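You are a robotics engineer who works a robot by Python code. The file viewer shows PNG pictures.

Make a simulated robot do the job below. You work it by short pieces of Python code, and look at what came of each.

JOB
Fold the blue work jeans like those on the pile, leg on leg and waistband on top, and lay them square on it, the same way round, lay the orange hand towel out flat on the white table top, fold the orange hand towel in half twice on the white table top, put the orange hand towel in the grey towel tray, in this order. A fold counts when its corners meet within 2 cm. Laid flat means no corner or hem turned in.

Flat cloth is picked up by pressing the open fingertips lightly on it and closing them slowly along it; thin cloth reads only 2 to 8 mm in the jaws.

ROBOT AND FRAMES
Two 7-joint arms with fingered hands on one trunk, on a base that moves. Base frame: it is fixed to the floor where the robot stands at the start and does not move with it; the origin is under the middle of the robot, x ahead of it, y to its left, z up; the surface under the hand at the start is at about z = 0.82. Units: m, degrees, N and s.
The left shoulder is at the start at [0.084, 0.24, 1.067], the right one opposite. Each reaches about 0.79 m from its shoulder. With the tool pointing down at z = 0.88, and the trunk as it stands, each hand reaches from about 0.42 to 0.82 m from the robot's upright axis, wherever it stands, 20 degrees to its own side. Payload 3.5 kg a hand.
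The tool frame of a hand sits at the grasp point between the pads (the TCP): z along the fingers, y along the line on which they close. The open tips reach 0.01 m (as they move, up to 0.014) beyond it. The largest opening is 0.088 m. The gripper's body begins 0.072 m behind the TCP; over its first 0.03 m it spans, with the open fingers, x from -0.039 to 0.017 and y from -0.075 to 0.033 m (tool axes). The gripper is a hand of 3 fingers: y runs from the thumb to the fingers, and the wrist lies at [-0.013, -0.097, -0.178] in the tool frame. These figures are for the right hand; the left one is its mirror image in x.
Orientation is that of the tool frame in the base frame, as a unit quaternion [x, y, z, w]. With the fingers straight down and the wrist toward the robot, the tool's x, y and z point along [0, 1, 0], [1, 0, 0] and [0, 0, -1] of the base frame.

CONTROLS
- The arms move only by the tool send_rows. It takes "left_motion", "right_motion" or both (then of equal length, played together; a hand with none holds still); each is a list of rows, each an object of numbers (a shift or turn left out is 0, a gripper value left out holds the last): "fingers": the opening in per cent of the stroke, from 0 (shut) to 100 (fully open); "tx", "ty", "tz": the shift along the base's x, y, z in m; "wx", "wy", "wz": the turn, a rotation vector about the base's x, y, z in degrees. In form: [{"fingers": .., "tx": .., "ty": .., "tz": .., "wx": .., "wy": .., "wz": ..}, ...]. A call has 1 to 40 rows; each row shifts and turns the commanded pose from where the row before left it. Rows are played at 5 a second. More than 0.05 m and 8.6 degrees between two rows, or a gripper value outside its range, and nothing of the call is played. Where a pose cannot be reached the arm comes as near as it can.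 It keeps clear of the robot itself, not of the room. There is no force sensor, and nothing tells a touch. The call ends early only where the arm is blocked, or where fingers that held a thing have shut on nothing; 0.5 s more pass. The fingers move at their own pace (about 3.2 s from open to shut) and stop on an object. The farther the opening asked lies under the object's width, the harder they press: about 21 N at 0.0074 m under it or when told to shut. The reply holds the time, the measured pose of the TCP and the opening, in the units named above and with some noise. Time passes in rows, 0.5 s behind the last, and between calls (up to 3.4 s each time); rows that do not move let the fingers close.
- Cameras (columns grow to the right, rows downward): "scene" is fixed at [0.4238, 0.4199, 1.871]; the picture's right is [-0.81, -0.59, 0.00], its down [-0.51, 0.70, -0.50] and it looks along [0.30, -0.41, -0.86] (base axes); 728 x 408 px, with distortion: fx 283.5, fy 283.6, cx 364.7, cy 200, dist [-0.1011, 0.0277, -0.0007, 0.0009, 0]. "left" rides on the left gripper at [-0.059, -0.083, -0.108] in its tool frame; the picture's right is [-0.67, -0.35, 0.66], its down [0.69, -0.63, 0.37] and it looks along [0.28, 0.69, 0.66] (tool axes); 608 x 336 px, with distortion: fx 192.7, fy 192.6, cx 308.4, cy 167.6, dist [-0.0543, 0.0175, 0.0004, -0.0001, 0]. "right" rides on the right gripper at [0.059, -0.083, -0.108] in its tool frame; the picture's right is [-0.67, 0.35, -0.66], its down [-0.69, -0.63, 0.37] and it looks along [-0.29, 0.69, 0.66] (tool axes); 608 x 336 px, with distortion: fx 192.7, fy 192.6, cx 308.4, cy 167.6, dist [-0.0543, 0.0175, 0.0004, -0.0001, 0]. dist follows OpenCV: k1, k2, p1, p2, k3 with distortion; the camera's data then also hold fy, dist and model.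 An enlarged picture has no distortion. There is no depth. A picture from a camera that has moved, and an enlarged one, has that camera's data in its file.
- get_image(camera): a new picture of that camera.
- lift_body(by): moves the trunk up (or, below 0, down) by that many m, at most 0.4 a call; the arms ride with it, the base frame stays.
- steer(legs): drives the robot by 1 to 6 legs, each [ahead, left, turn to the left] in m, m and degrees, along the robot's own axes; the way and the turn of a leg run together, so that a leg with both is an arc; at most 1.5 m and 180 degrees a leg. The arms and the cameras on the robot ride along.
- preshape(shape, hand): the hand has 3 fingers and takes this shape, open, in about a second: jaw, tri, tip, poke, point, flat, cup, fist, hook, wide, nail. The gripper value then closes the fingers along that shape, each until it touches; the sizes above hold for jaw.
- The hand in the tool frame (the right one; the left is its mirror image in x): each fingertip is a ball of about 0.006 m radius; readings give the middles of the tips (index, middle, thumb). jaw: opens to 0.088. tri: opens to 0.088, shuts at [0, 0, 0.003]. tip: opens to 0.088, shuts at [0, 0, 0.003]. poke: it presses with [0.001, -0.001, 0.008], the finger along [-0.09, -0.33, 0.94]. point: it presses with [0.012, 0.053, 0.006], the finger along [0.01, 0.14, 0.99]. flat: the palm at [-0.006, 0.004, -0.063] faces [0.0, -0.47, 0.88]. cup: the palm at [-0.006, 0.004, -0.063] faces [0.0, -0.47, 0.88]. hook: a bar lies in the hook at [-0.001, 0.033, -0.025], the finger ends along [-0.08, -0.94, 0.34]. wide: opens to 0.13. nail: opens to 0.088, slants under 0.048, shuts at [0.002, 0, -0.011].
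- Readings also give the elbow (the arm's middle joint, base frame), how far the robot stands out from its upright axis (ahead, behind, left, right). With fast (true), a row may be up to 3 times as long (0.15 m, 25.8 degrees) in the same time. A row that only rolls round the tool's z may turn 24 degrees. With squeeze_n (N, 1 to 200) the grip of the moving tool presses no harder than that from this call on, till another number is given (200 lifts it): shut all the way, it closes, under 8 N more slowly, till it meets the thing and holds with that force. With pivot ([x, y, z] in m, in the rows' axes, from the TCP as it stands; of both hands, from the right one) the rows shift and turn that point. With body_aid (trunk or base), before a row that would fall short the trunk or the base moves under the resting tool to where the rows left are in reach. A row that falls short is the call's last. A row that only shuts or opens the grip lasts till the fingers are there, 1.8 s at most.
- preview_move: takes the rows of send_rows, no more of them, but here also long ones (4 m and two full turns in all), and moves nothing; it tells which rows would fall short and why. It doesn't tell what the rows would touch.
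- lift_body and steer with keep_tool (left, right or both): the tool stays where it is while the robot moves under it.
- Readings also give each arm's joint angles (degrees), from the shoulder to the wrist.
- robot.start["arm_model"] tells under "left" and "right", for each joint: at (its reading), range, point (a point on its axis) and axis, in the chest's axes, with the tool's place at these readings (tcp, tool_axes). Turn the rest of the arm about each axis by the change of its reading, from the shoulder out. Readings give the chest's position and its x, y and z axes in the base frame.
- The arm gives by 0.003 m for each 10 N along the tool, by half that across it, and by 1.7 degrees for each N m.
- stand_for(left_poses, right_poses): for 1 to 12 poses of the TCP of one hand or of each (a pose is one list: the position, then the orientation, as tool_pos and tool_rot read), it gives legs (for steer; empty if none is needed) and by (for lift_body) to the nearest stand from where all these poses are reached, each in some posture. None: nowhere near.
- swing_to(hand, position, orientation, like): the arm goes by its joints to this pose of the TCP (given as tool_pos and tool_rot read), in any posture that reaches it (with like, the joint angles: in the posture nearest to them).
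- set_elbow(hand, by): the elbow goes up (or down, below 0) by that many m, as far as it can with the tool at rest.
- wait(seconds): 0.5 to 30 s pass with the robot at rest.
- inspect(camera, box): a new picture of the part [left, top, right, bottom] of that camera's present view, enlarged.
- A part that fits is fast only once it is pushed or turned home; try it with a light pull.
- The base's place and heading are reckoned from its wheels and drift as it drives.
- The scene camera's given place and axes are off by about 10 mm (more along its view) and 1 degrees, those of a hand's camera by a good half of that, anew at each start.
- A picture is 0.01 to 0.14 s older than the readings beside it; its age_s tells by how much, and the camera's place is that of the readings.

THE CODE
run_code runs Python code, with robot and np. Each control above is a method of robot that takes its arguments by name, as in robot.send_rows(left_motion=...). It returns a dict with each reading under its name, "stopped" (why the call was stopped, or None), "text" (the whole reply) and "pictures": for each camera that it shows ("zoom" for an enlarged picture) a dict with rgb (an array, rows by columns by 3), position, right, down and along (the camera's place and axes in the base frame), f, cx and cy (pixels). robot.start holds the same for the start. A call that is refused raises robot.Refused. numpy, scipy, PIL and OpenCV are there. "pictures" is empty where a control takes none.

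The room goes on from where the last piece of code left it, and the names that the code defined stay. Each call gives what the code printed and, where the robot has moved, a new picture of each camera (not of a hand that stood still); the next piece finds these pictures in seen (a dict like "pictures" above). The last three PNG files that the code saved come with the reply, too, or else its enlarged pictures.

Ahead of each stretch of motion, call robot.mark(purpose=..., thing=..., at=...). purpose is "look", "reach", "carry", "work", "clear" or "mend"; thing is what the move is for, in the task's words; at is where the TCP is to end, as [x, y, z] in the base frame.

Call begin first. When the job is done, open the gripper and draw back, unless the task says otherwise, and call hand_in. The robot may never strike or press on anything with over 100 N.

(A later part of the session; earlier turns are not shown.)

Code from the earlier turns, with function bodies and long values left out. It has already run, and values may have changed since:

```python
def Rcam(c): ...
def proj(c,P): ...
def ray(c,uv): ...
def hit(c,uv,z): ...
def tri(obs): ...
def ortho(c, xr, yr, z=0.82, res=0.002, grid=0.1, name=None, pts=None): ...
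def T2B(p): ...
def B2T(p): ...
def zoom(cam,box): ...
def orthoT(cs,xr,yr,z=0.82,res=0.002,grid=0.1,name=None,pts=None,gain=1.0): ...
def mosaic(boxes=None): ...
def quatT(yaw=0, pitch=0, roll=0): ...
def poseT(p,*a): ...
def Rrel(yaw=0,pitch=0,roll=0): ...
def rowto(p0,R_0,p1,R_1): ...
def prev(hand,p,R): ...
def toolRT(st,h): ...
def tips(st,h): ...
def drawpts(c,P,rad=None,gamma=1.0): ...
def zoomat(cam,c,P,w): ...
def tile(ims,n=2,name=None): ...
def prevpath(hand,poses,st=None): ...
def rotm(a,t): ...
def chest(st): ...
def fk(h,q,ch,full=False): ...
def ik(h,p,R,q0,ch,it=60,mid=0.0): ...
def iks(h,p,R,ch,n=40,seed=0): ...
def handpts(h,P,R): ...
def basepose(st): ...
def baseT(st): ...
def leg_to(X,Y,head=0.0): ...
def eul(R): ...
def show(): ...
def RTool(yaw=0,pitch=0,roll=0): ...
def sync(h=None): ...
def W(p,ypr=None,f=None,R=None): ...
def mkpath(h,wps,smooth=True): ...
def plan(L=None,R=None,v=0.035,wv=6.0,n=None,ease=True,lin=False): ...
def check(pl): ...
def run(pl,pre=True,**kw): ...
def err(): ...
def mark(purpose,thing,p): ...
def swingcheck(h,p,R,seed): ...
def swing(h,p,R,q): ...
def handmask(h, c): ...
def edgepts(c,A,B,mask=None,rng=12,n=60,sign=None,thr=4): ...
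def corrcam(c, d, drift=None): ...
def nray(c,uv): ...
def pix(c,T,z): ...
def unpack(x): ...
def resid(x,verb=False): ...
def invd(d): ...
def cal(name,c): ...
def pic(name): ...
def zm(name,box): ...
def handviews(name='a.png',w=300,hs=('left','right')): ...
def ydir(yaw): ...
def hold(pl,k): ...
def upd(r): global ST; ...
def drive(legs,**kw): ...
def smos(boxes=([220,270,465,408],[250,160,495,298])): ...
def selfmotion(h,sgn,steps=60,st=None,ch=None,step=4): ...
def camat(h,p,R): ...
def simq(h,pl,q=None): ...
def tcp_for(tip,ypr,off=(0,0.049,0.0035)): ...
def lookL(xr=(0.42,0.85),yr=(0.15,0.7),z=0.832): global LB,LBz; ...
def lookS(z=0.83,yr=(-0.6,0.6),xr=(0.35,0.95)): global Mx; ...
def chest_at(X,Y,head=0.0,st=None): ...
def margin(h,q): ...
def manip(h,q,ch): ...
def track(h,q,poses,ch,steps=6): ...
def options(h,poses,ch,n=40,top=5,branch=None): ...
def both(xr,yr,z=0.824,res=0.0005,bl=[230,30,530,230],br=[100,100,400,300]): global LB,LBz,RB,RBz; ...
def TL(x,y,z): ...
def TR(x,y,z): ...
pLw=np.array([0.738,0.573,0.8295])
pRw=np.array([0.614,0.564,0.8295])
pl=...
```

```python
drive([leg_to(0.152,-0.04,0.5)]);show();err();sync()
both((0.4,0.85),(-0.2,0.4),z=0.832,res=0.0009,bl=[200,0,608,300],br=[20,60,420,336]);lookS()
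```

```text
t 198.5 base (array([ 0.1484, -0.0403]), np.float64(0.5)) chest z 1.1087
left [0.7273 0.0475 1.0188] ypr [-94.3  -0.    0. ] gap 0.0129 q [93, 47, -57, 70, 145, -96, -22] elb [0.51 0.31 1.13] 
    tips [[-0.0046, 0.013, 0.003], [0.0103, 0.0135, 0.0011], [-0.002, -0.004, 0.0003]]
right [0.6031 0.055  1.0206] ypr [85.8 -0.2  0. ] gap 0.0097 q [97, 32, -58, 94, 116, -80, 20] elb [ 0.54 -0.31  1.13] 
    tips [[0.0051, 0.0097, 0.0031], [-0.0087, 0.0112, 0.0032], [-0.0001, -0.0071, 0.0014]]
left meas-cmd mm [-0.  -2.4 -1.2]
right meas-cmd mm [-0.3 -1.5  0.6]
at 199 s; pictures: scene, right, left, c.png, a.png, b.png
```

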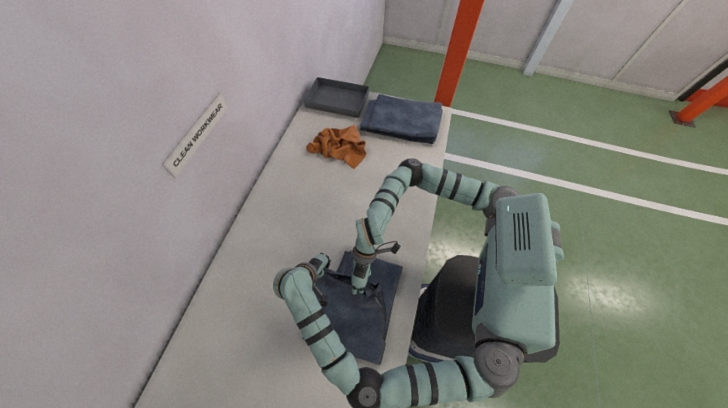

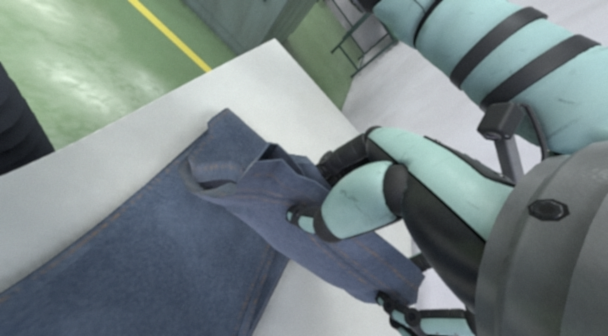

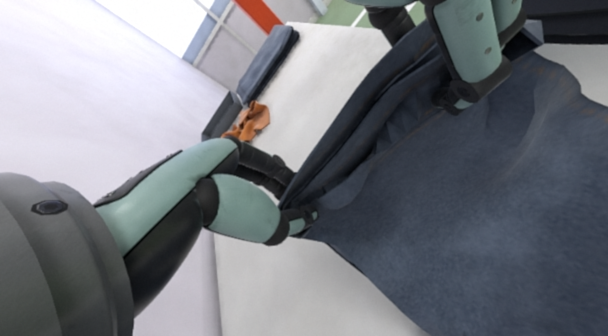

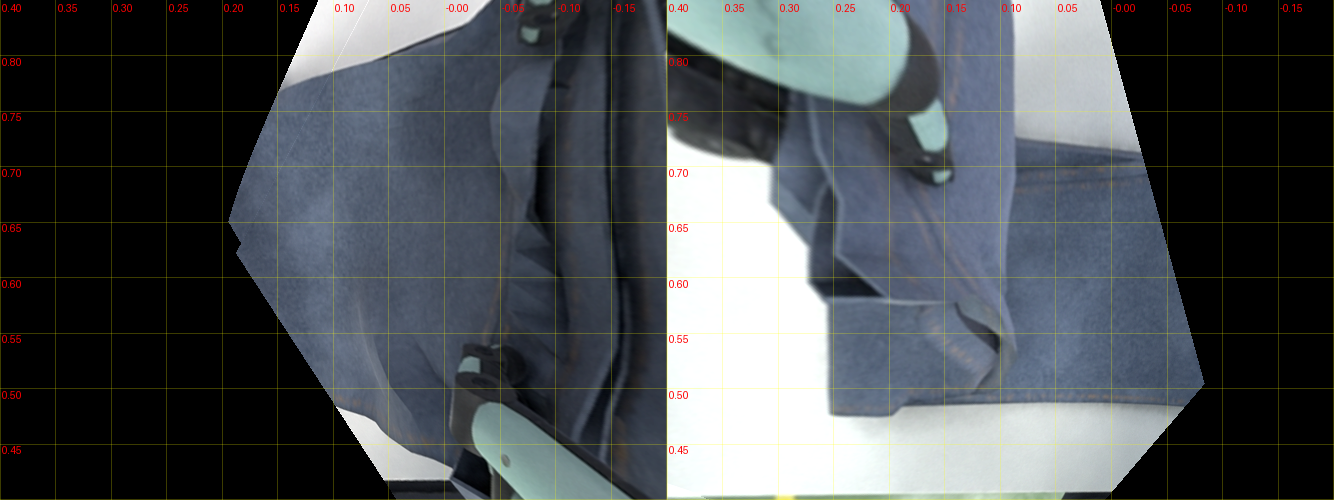

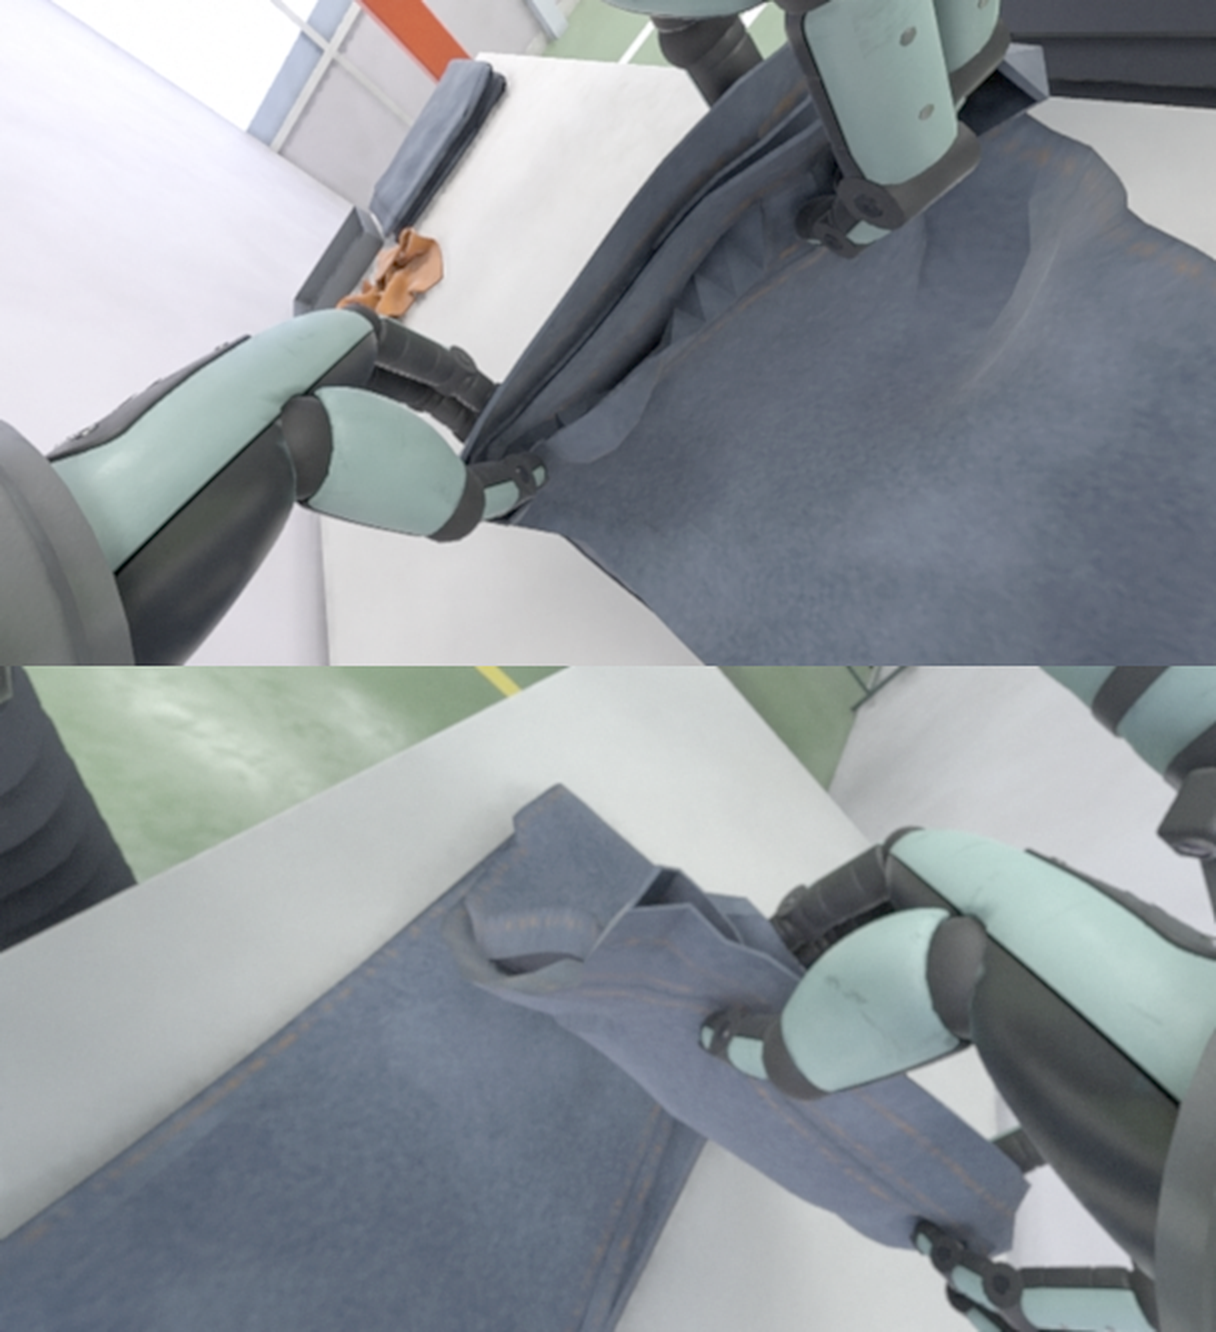

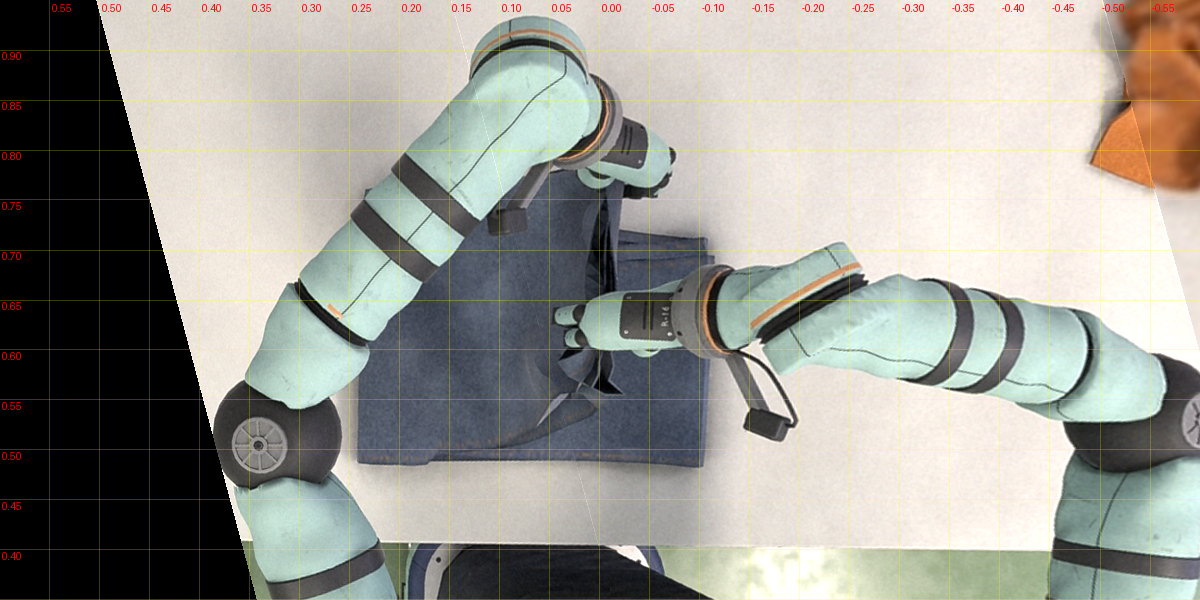

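```python
import inspect as _i
show()
lookS(0.84,(-0.35,0.45),(0.38,0.95))
```

```text
t 198.5 base (array([ 0.1484, -0.0403]), np.float64(0.5)) chest z 1.1087
left [0.7273 0.0475 1.0188] ypr [-94.3  -0.    0. ] gap 0.0129 q [93, 47, -57, 70, 145, -96, -22] elb [0.51 0.31 1.13] 
    tips [[-0.0046, 0.013, 0.003], [0.0103, 0.0135, 0.0011], [-0.002, -0.004, 0.0003]]
right [0.6031 0.055  1.0206] ypr [85.8 -0.2  0. ] gap 0.0097 q [97, 32, -58, 94, 116, -80, 20] elb [ 0.54 -0.31  1.13] 
    tips [[0.0051, 0.0097, 0.0031], [-0.0087, 0.0112, 0.0032], [-0.0001, -0.0071, 0.0014]]
at 199 s; pictures: b.png
```

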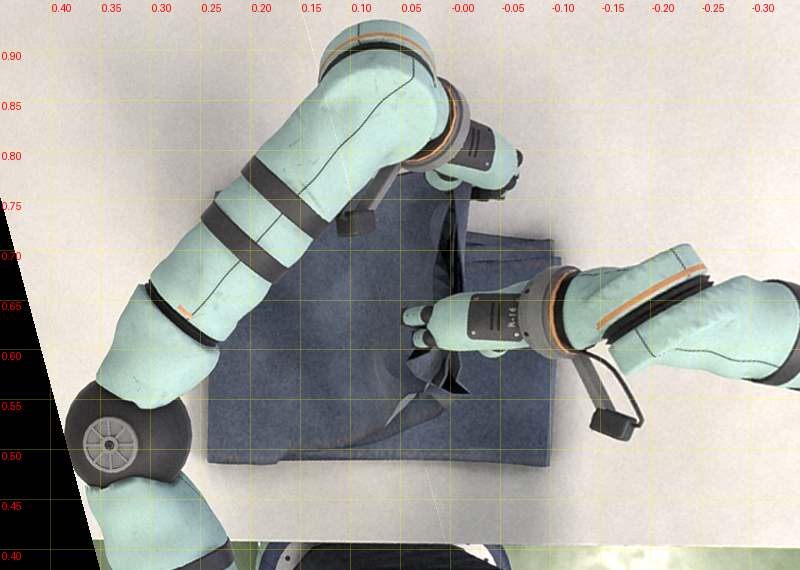

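```python
from PIL import Image
a=pic('scene'); l=pic('left'); r=pic('right')
print(a.keys())
im=np.zeros((408+336,1216,3),np.uint8)
im[:408,:728]=a['rgb']; im[408:,:608]=l['rgb']; im[408:,608:]=r['rgb']
Image.fromarray(im).save('a.png')
```

```text
dict_keys(['position', 'right', 'down', 'along', 'f', 'cx', 'cy', 'fy', 'dist', 'model', 'age_s', 'rgb'])
at 199 s; pictures: a.png
```

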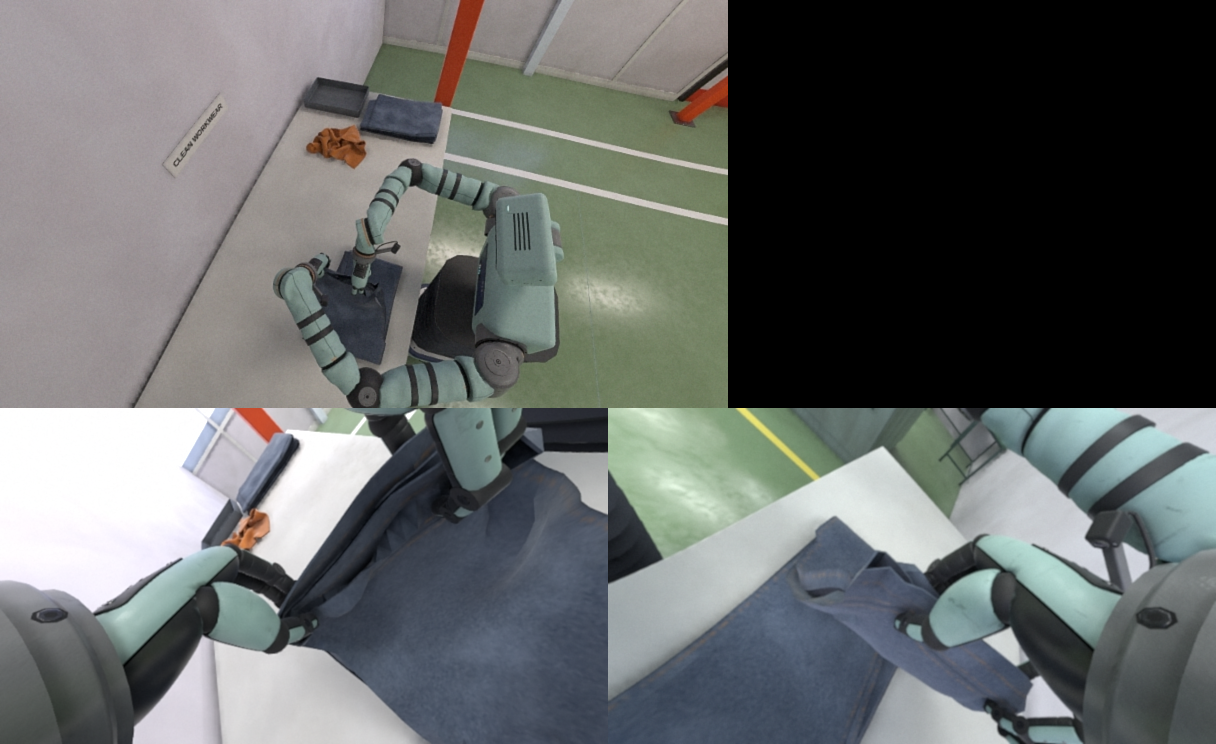

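```python
pl=plan(L=[W((0.722,0.0,0.965),(-94,-10,0)),W((0.716,-0.035,0.915),(-94,-20,0)),W((0.714,-0.048,0.885),(-94,-25,0))],
        R=[W((0.598,0.008,0.965),(86,10,0)),W((0.592,-0.027,0.915),(86,20,0)),W((0.590,-0.040,0.885),(86,25,0))],v=0.02,wv=4)
print(check(pl)); print(len(pl['left']['rows']))
for h in ('left','right'):
    print(h, simq(h,pl))
```

```text
['every row is in reach']
11
left [(array([ 93.,  46., -58.,  69., 144., -96., -23.]), array([0.52, 0.3 , 1.13]), np.float64(0.307), np.float64(0.0001)), (array([ 93.,  45., -59.,  69., 142., -96., -22.]), array([0.52, 0.29, 1.13]), np.float64(0.307), np.float64(0.0)), (array([ 94.,  42., -61.,  69., 139., -95., -20.]), array([0.53, 0.28, 1.13]), np.float64(0.306), np.float64(0.0)), (array([ 94.,  40., -62.,  69., 136., -94., -19.]), array([0.53, 0.27, 1.13]), np.float64(0.302), np.float64(0.0)), (array([ 95.,  38., -64.,  68., 134., -93., -18.]), array([0.53, 0.26, 1.12]), np.float64(0.29), np.float64(0.0)), (array([ 95.,  35., -66.,  67., 132., -93., -16.]), array([0.54, 0.24, 1.12]), np.float64(0.277), np.float64(0.0)), (array([ 96.,  32., -68.,  66., 129., -93., -15.]), array([0.54, 0.23, 1.12]), np.float64(0.264), np.float64(0.0)), (array([ 96.,  29., -70.,  64., 127., -93., -14.]), array([0.54, 0.21, 1.11]), np.float64(0.249), np.float64(0.0)), (array([ 96.,  26., -72.,  62., 126., -93., -13.]), array([0.54, 0.2 , 1.11]), np.float64(0.234), np.float64(0.0)), (array([ 96.,  24., -74.,  60., 124., -93., -13.]), array([0.54, 0.19, 1.11]), np.float64(0.222), np.float64(0.0)), (array([ 96.,  23., -74.,  59., 124., -93., -12.]), array([0.54, 0.18, 1.1 ]), np.float64(0.216), np.float64(0.0001))]
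right [(array([ 95.,  33., -57.,  95., 115., -80.,  18.]), array([ 0.54, -0.32,  1.12]), np.float64(0.301), np.float64(0.0001)), (array([ 92.,  34., -57.,  98., 113., -77.,  17.]), array([ 0.54, -0.33,  1.11]), np.float64(0.289), np.float64(0.0)), (array([ 88.,  37., -55., 101., 111., -75.,  15.]), array([ 0.53, -0.35,  1.09]), np.float64(0.271), np.float64(0.0)), (array([ 83.,  39., -54., 104., 108., -72.,  13.]), array([ 0.53, -0.37,  1.07]), np.float64(0.252), np.float64(0.0)), (array([ 78.,  41., -53., 107., 106., -69.,  10.]), array([ 0.52, -0.39,  1.05]), np.float64(0.233), np.float64(0.0)), (array([ 73.,  42., -51., 109., 105., -66.,   6.]), array([ 0.5 , -0.4 ,  1.03]), np.float64(0.214), np.float64(0.0)), (array([ 68.,  44., -49., 111., 104., -63.,   1.]), array([ 0.49, -0.42,  1.01]), np.float64(0.194), np.float64(0.0)), (array([ 63.,  45., -47., 112., 103., -59.,  -4.]), array([ 0.47, -0.43,  0.99]), np.float64(0.175), np.float64(0.0)), (array([ 58.,  45., -46., 112., 104., -57., -10.]), array([ 0.46, -0.44,  0.97]), np.float64(0.157), np.float64(0.0)), (array([ 54.,  45., -45., 111., 104., -55., -15.]), array([ 0.45, -0.44,  0.96]), np.float64(0.144), np.float64(0.0)), (array([ 52.,  45., -44., 111., 105., -54., -17.]), array([ 0.44, -0.44,  0.96]), np.float64(0.138), np.float64(0.0))]
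at 199 s; pictures: scene
```

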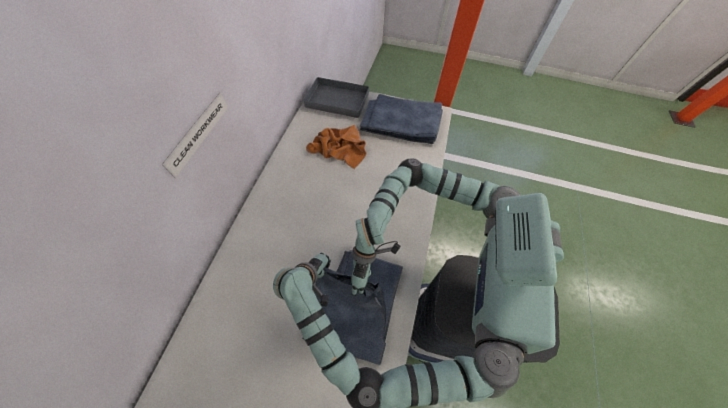

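```python
mark('work','blue work jeans',(0.714,-0.048,0.885))
run(pl); show(); err()
lookS(0.84,(-0.35,0.45),(0.38,0.95))
both((0.42,0.85),(-0.2,0.32),z=0.84,res=0.0008,bl=[200,0,608,336],br=[0,0,450,336])
```

```text
t 201.8 base (array([ 0.1484, -0.0402]), np.float64(0.5)) chest z 1.1087
left [ 0.7137 -0.0471  0.8843] ypr [-94.  -24.9   0.1] gap 0.0127 q [96, 23, -73, 60, 123, -94, -11] elb [0.54 0.19 1.1 ] 
    tips [[-0.0055, 0.0123, 0.0032], [0.0103, 0.0135, 0.0011], [-0.0019, -0.0059, 0.0009]]
right [ 0.5904 -0.0405  0.8845] ypr [85.9 24.7 -0.1] gap 0.0097 q [53, 46, -44, 112, 104, -54, -16] elb [ 0.44 -0.44  0.96] 
    tips [[0.0051, 0.0097, 0.0031], [-0.0093, 0.0121, 0.0029], [0.0001, -0.0063, 0.0012]]
left meas-cmd mm [-0.3  0.9 -0.7]
right meas-cmd mm [ 0.4 -0.5 -0.5]
at 202 s; pictures: scene, right, left, b.png, c.png, a.png
```

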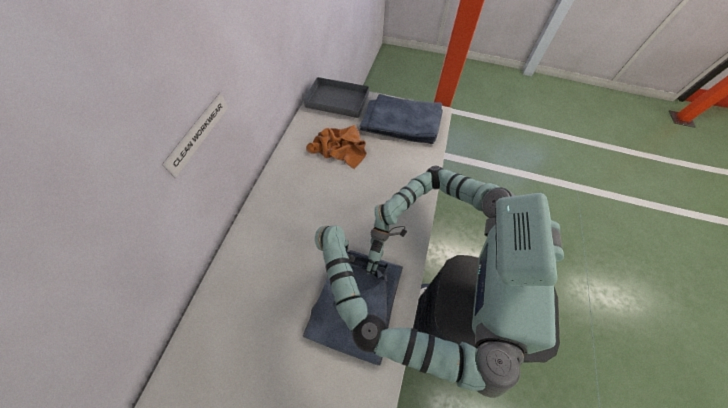

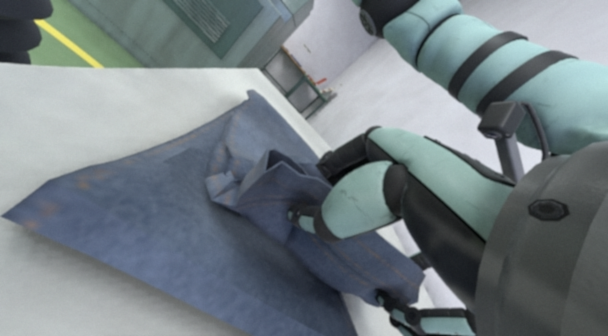

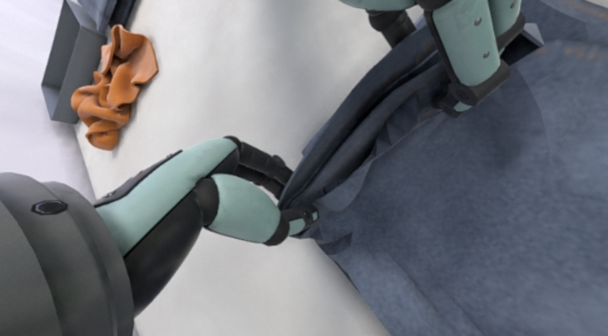

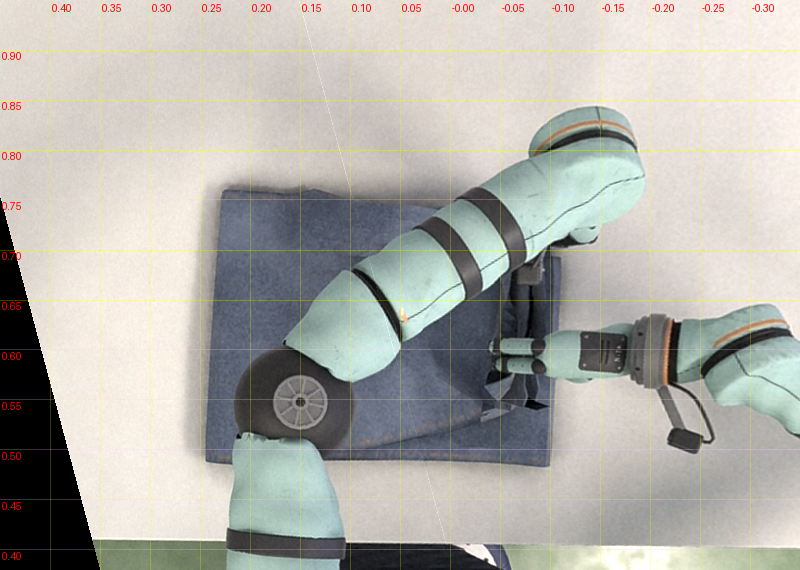

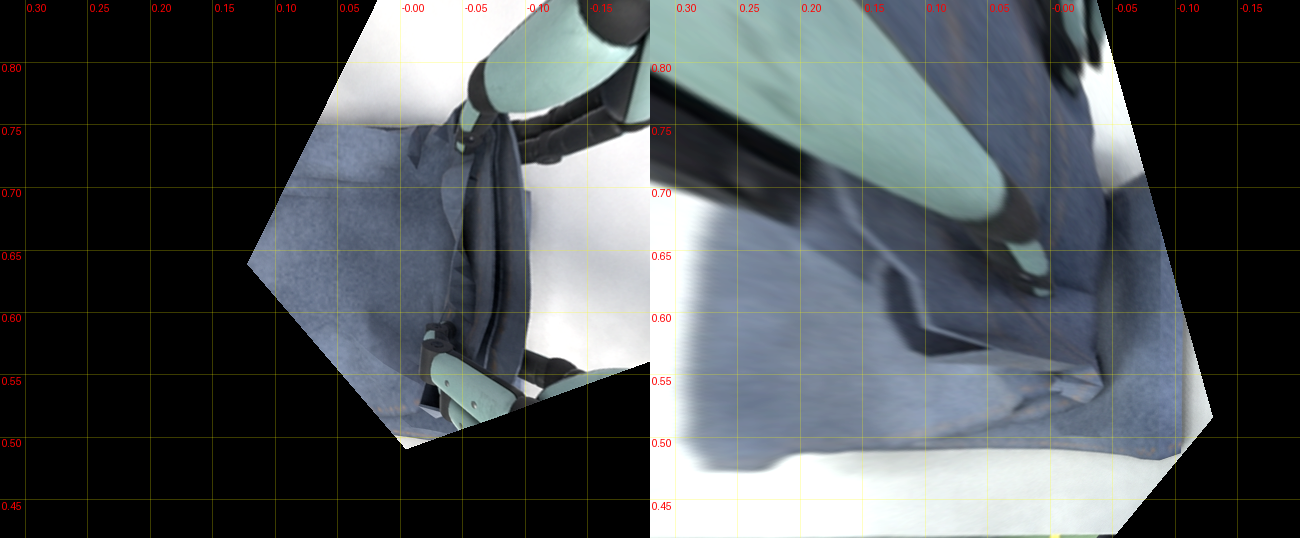

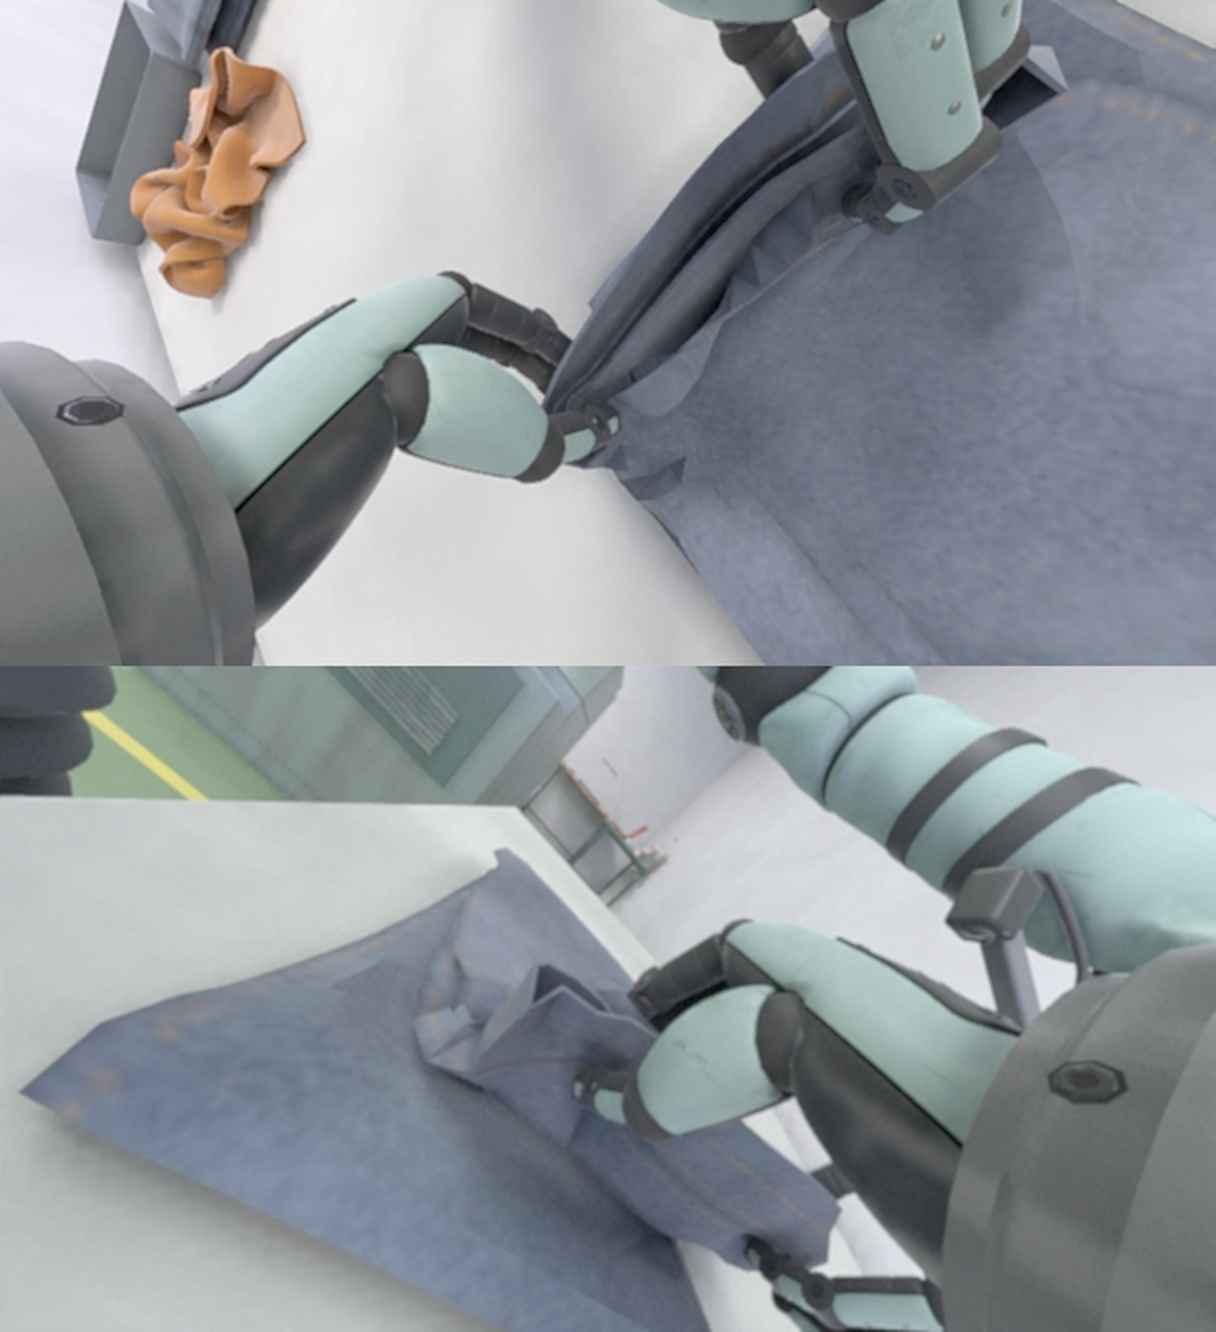

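```python
z1=zm('scene',[285,245,425,375]); 
im=drawpts(z1,[],gamma=0.6); print(im.size); im.save('a.png')
z2=zm('right',[130,60,400,260]); drawpts(z2,[],gamma=0.65).resize((1216,900),Image.LANCZOS).save('b.png')
```

```text
(728, 409)
at 202 s; pictures: a.png, b.png
```

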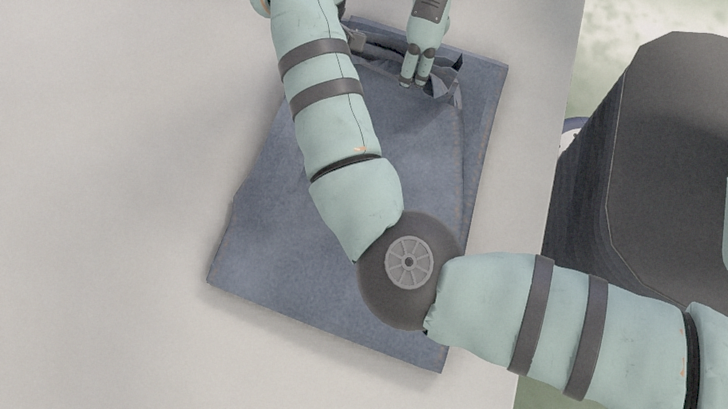

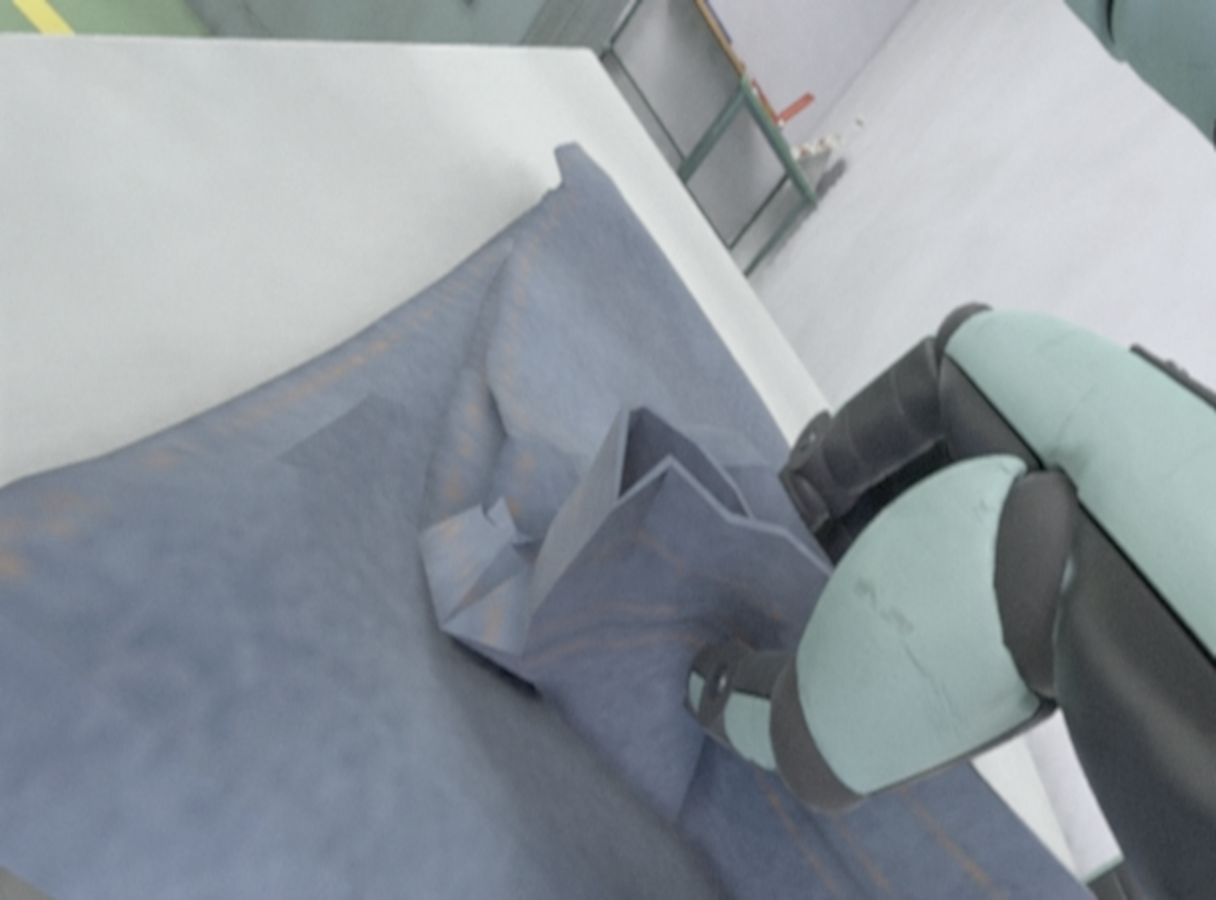

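```python
pl=plan(L=[W((0.713,-0.060,0.861),(-94,-28,0))],R=[W((0.588,-0.054,0.861),(86,28,0))],n=4)
print(check(pl))
mark('work','blue work jeans',(0.713,-0.060,0.861))
run(pl); err()
pl=plan(L=[W((0.713,-0.062,0.862),(-94,-28,0),42),W((0.711,-0.085,0.866),(-94,-24,0),42),W((0.708,-0.13,0.870),(-94,-16,0),42),W((0.705,-0.15,0.93),(-94,-10,0),42)],
        R=[W((0.588,-0.056,0.862),(86,28,0),42),W((0.586,-0.079,0.866),(86,24,0),42),W((0.583,-0.124,0.870),(86,16,0),42),W((0.580,-0.145,0.93),(86,10,0),42)],v=0.015)
print(check(pl),len(pl['left']['rows']))
lookS(0.84,(-0.35,0.45),(0.38,0.95))
```

```text
['every row is in reach']
left meas-cmd mm [-0.7  0.6  0.1]
right meas-cmd mm [-0.5 -1.4  0.2]
['every row is in reach'] 11
at 203 s; pictures: scene, right, left, b.png
```

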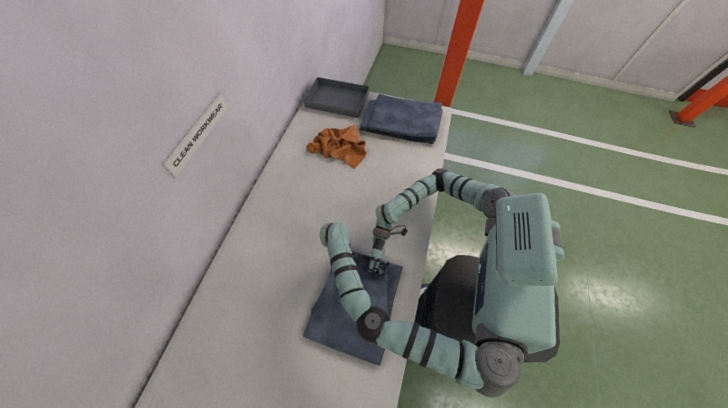

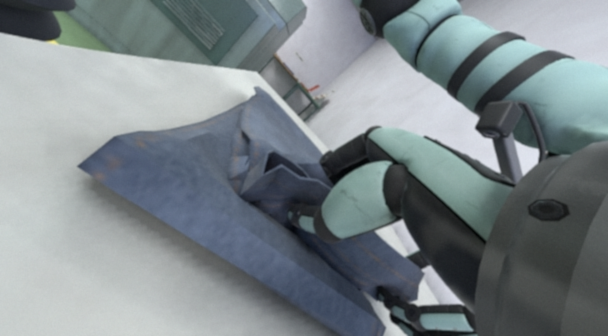

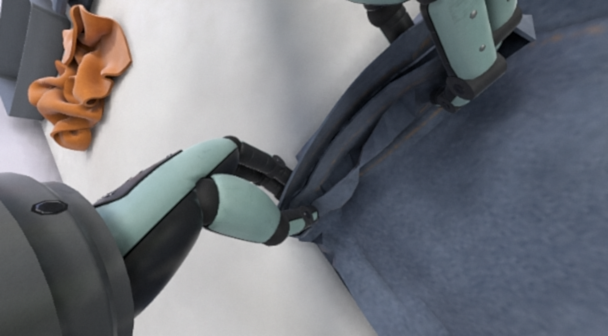

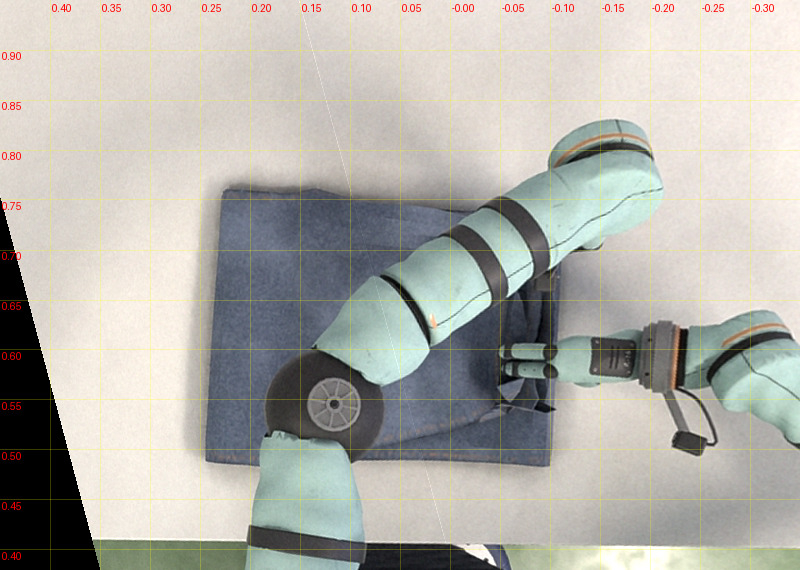

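```python
mark('clear','blue work jeans',(0.705,-0.15,0.93))
p0=plan(L=[W((0.713,-0.060,0.861),(-94,-28,0),42)],R=[W((0.588,-0.054,0.861),(86,28,0),42)],n=1)
run(p0,pre=False)
pl=plan(L=[W((0.711,-0.085,0.864),(-94,-24,0),42),W((0.708,-0.135,0.866),(-94,-16,0),42),W((0.700,-0.16,0.95),(-94,-5,0),42)],
        R=[W((0.586,-0.079,0.864),(86,24,0),42),W((0.583,-0.129,0.866),(86,16,0),42),W((0.575,-0.16,0.95),(86,10,0),42)],v=0.018)
run(pl); show()
lookS(0.84,(-0.35,0.45),(0.38,0.95))
both((0.42,0.85),(-0.2,0.32),z=0.84,res=0.0008,bl=[200,0,608,336],br=[0,0,450,336])
```

```text
t 208.1 base (array([ 0.1484, -0.0402]), np.float64(0.5)) chest z 1.1085
left [ 0.7001 -0.1591  0.9495] ypr [-93.9  -5.1   0.1] gap 0.0374 q [99, 16, -64, 55, 126, -84, -15] elb [0.54 0.15 1.11] 
    tips [[-0.0046, 0.0242, 0.003], [0.0096, 0.0247, 0.0036], [-0.0009, -0.0255, 0.0014]]
right [ 0.5752 -0.1598  0.9499] ypr [85.9 10.2  0.2] gap 0.0372 q [59, 69, -39, 121, 124, -68, -10] elb [ 0.41 -0.52  1.06] 
    tips [[0.0051, 0.024, 0.003], [-0.0089, 0.0257, 0.0032], [-0.0001, -0.0252, 0.0027]]
at 208 s; pictures: scene, right, left, b.png, c.png, a.png
```

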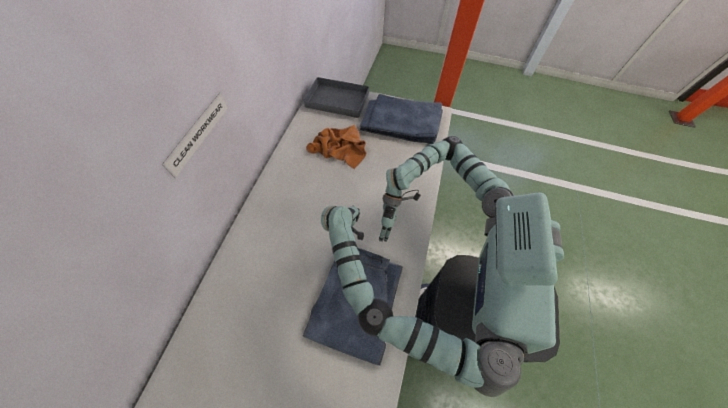

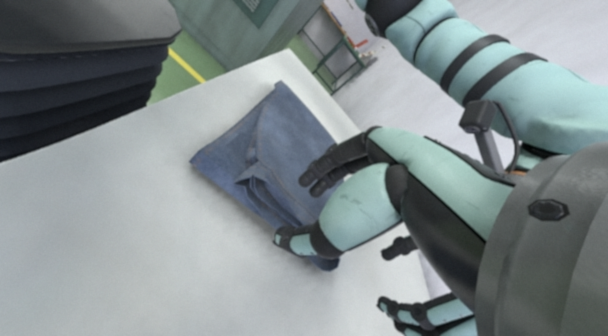

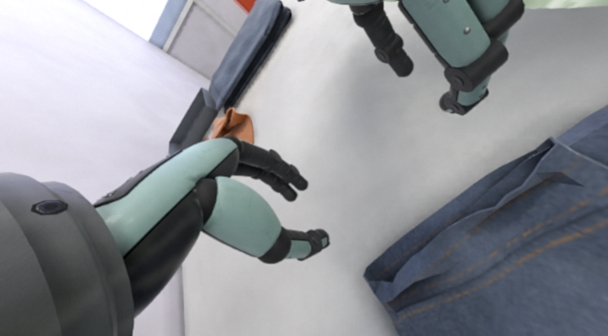

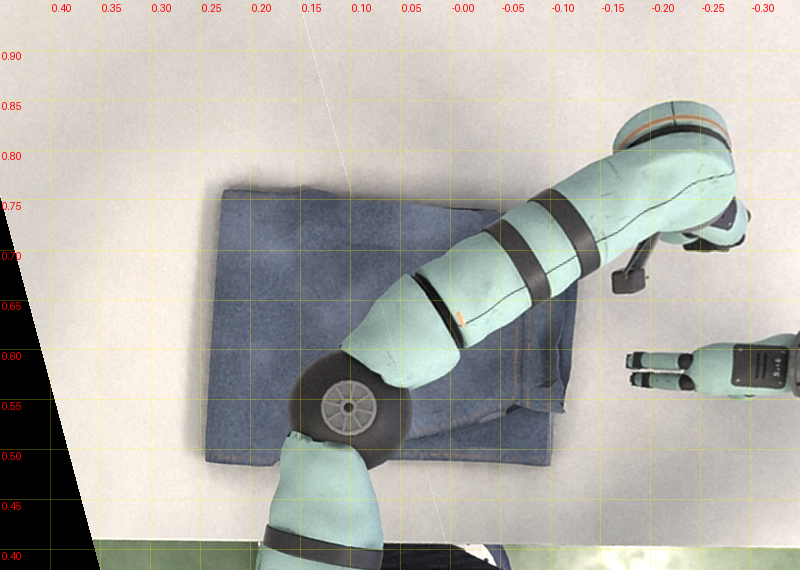

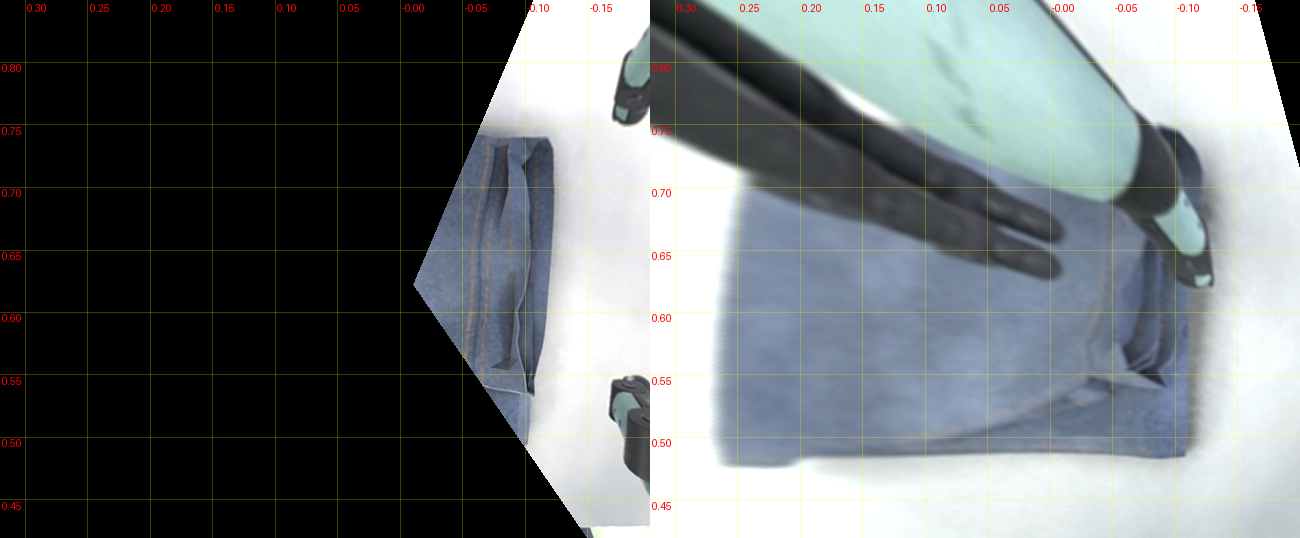

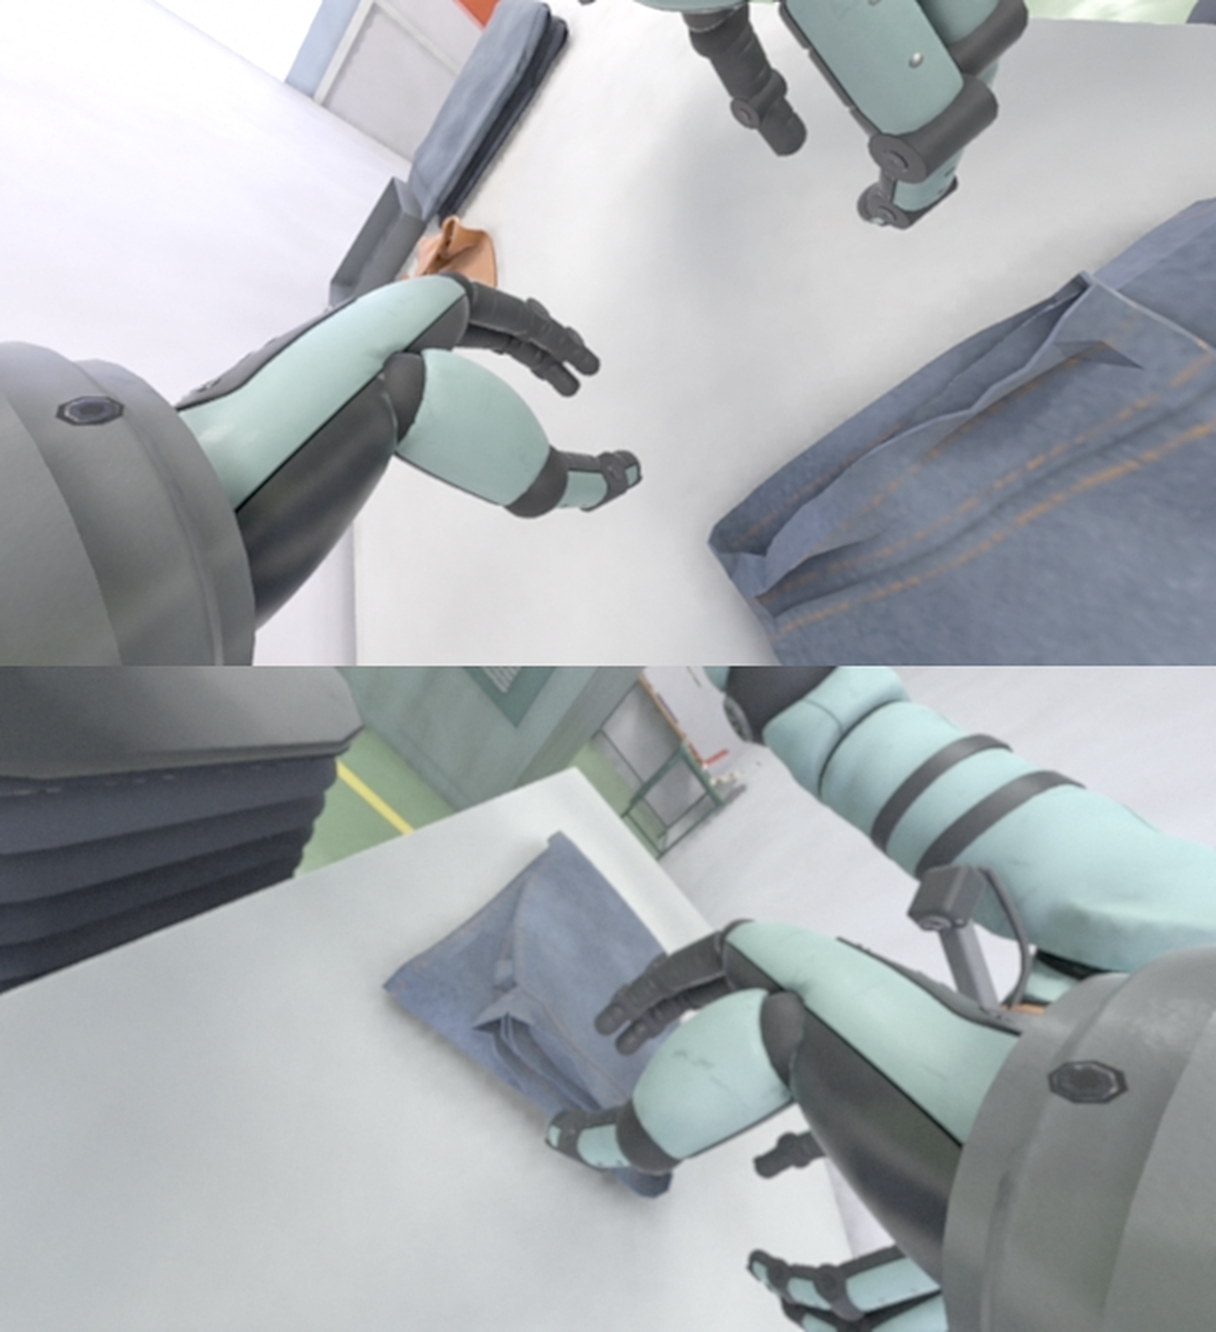

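```python
zR=zm('right',[200,135,330,235]); zL=zm('left',[470,100,608,220]); zS=zm('scene',[350,235,420,295])
ims=[drawpts(z,[],gamma=0.6).resize((1000,555),Image.LANCZOS) for z in (zR,zL,zS)]
tile(ims,1,'a.png')
```

```text
at 208 s; pictures: a.png
```

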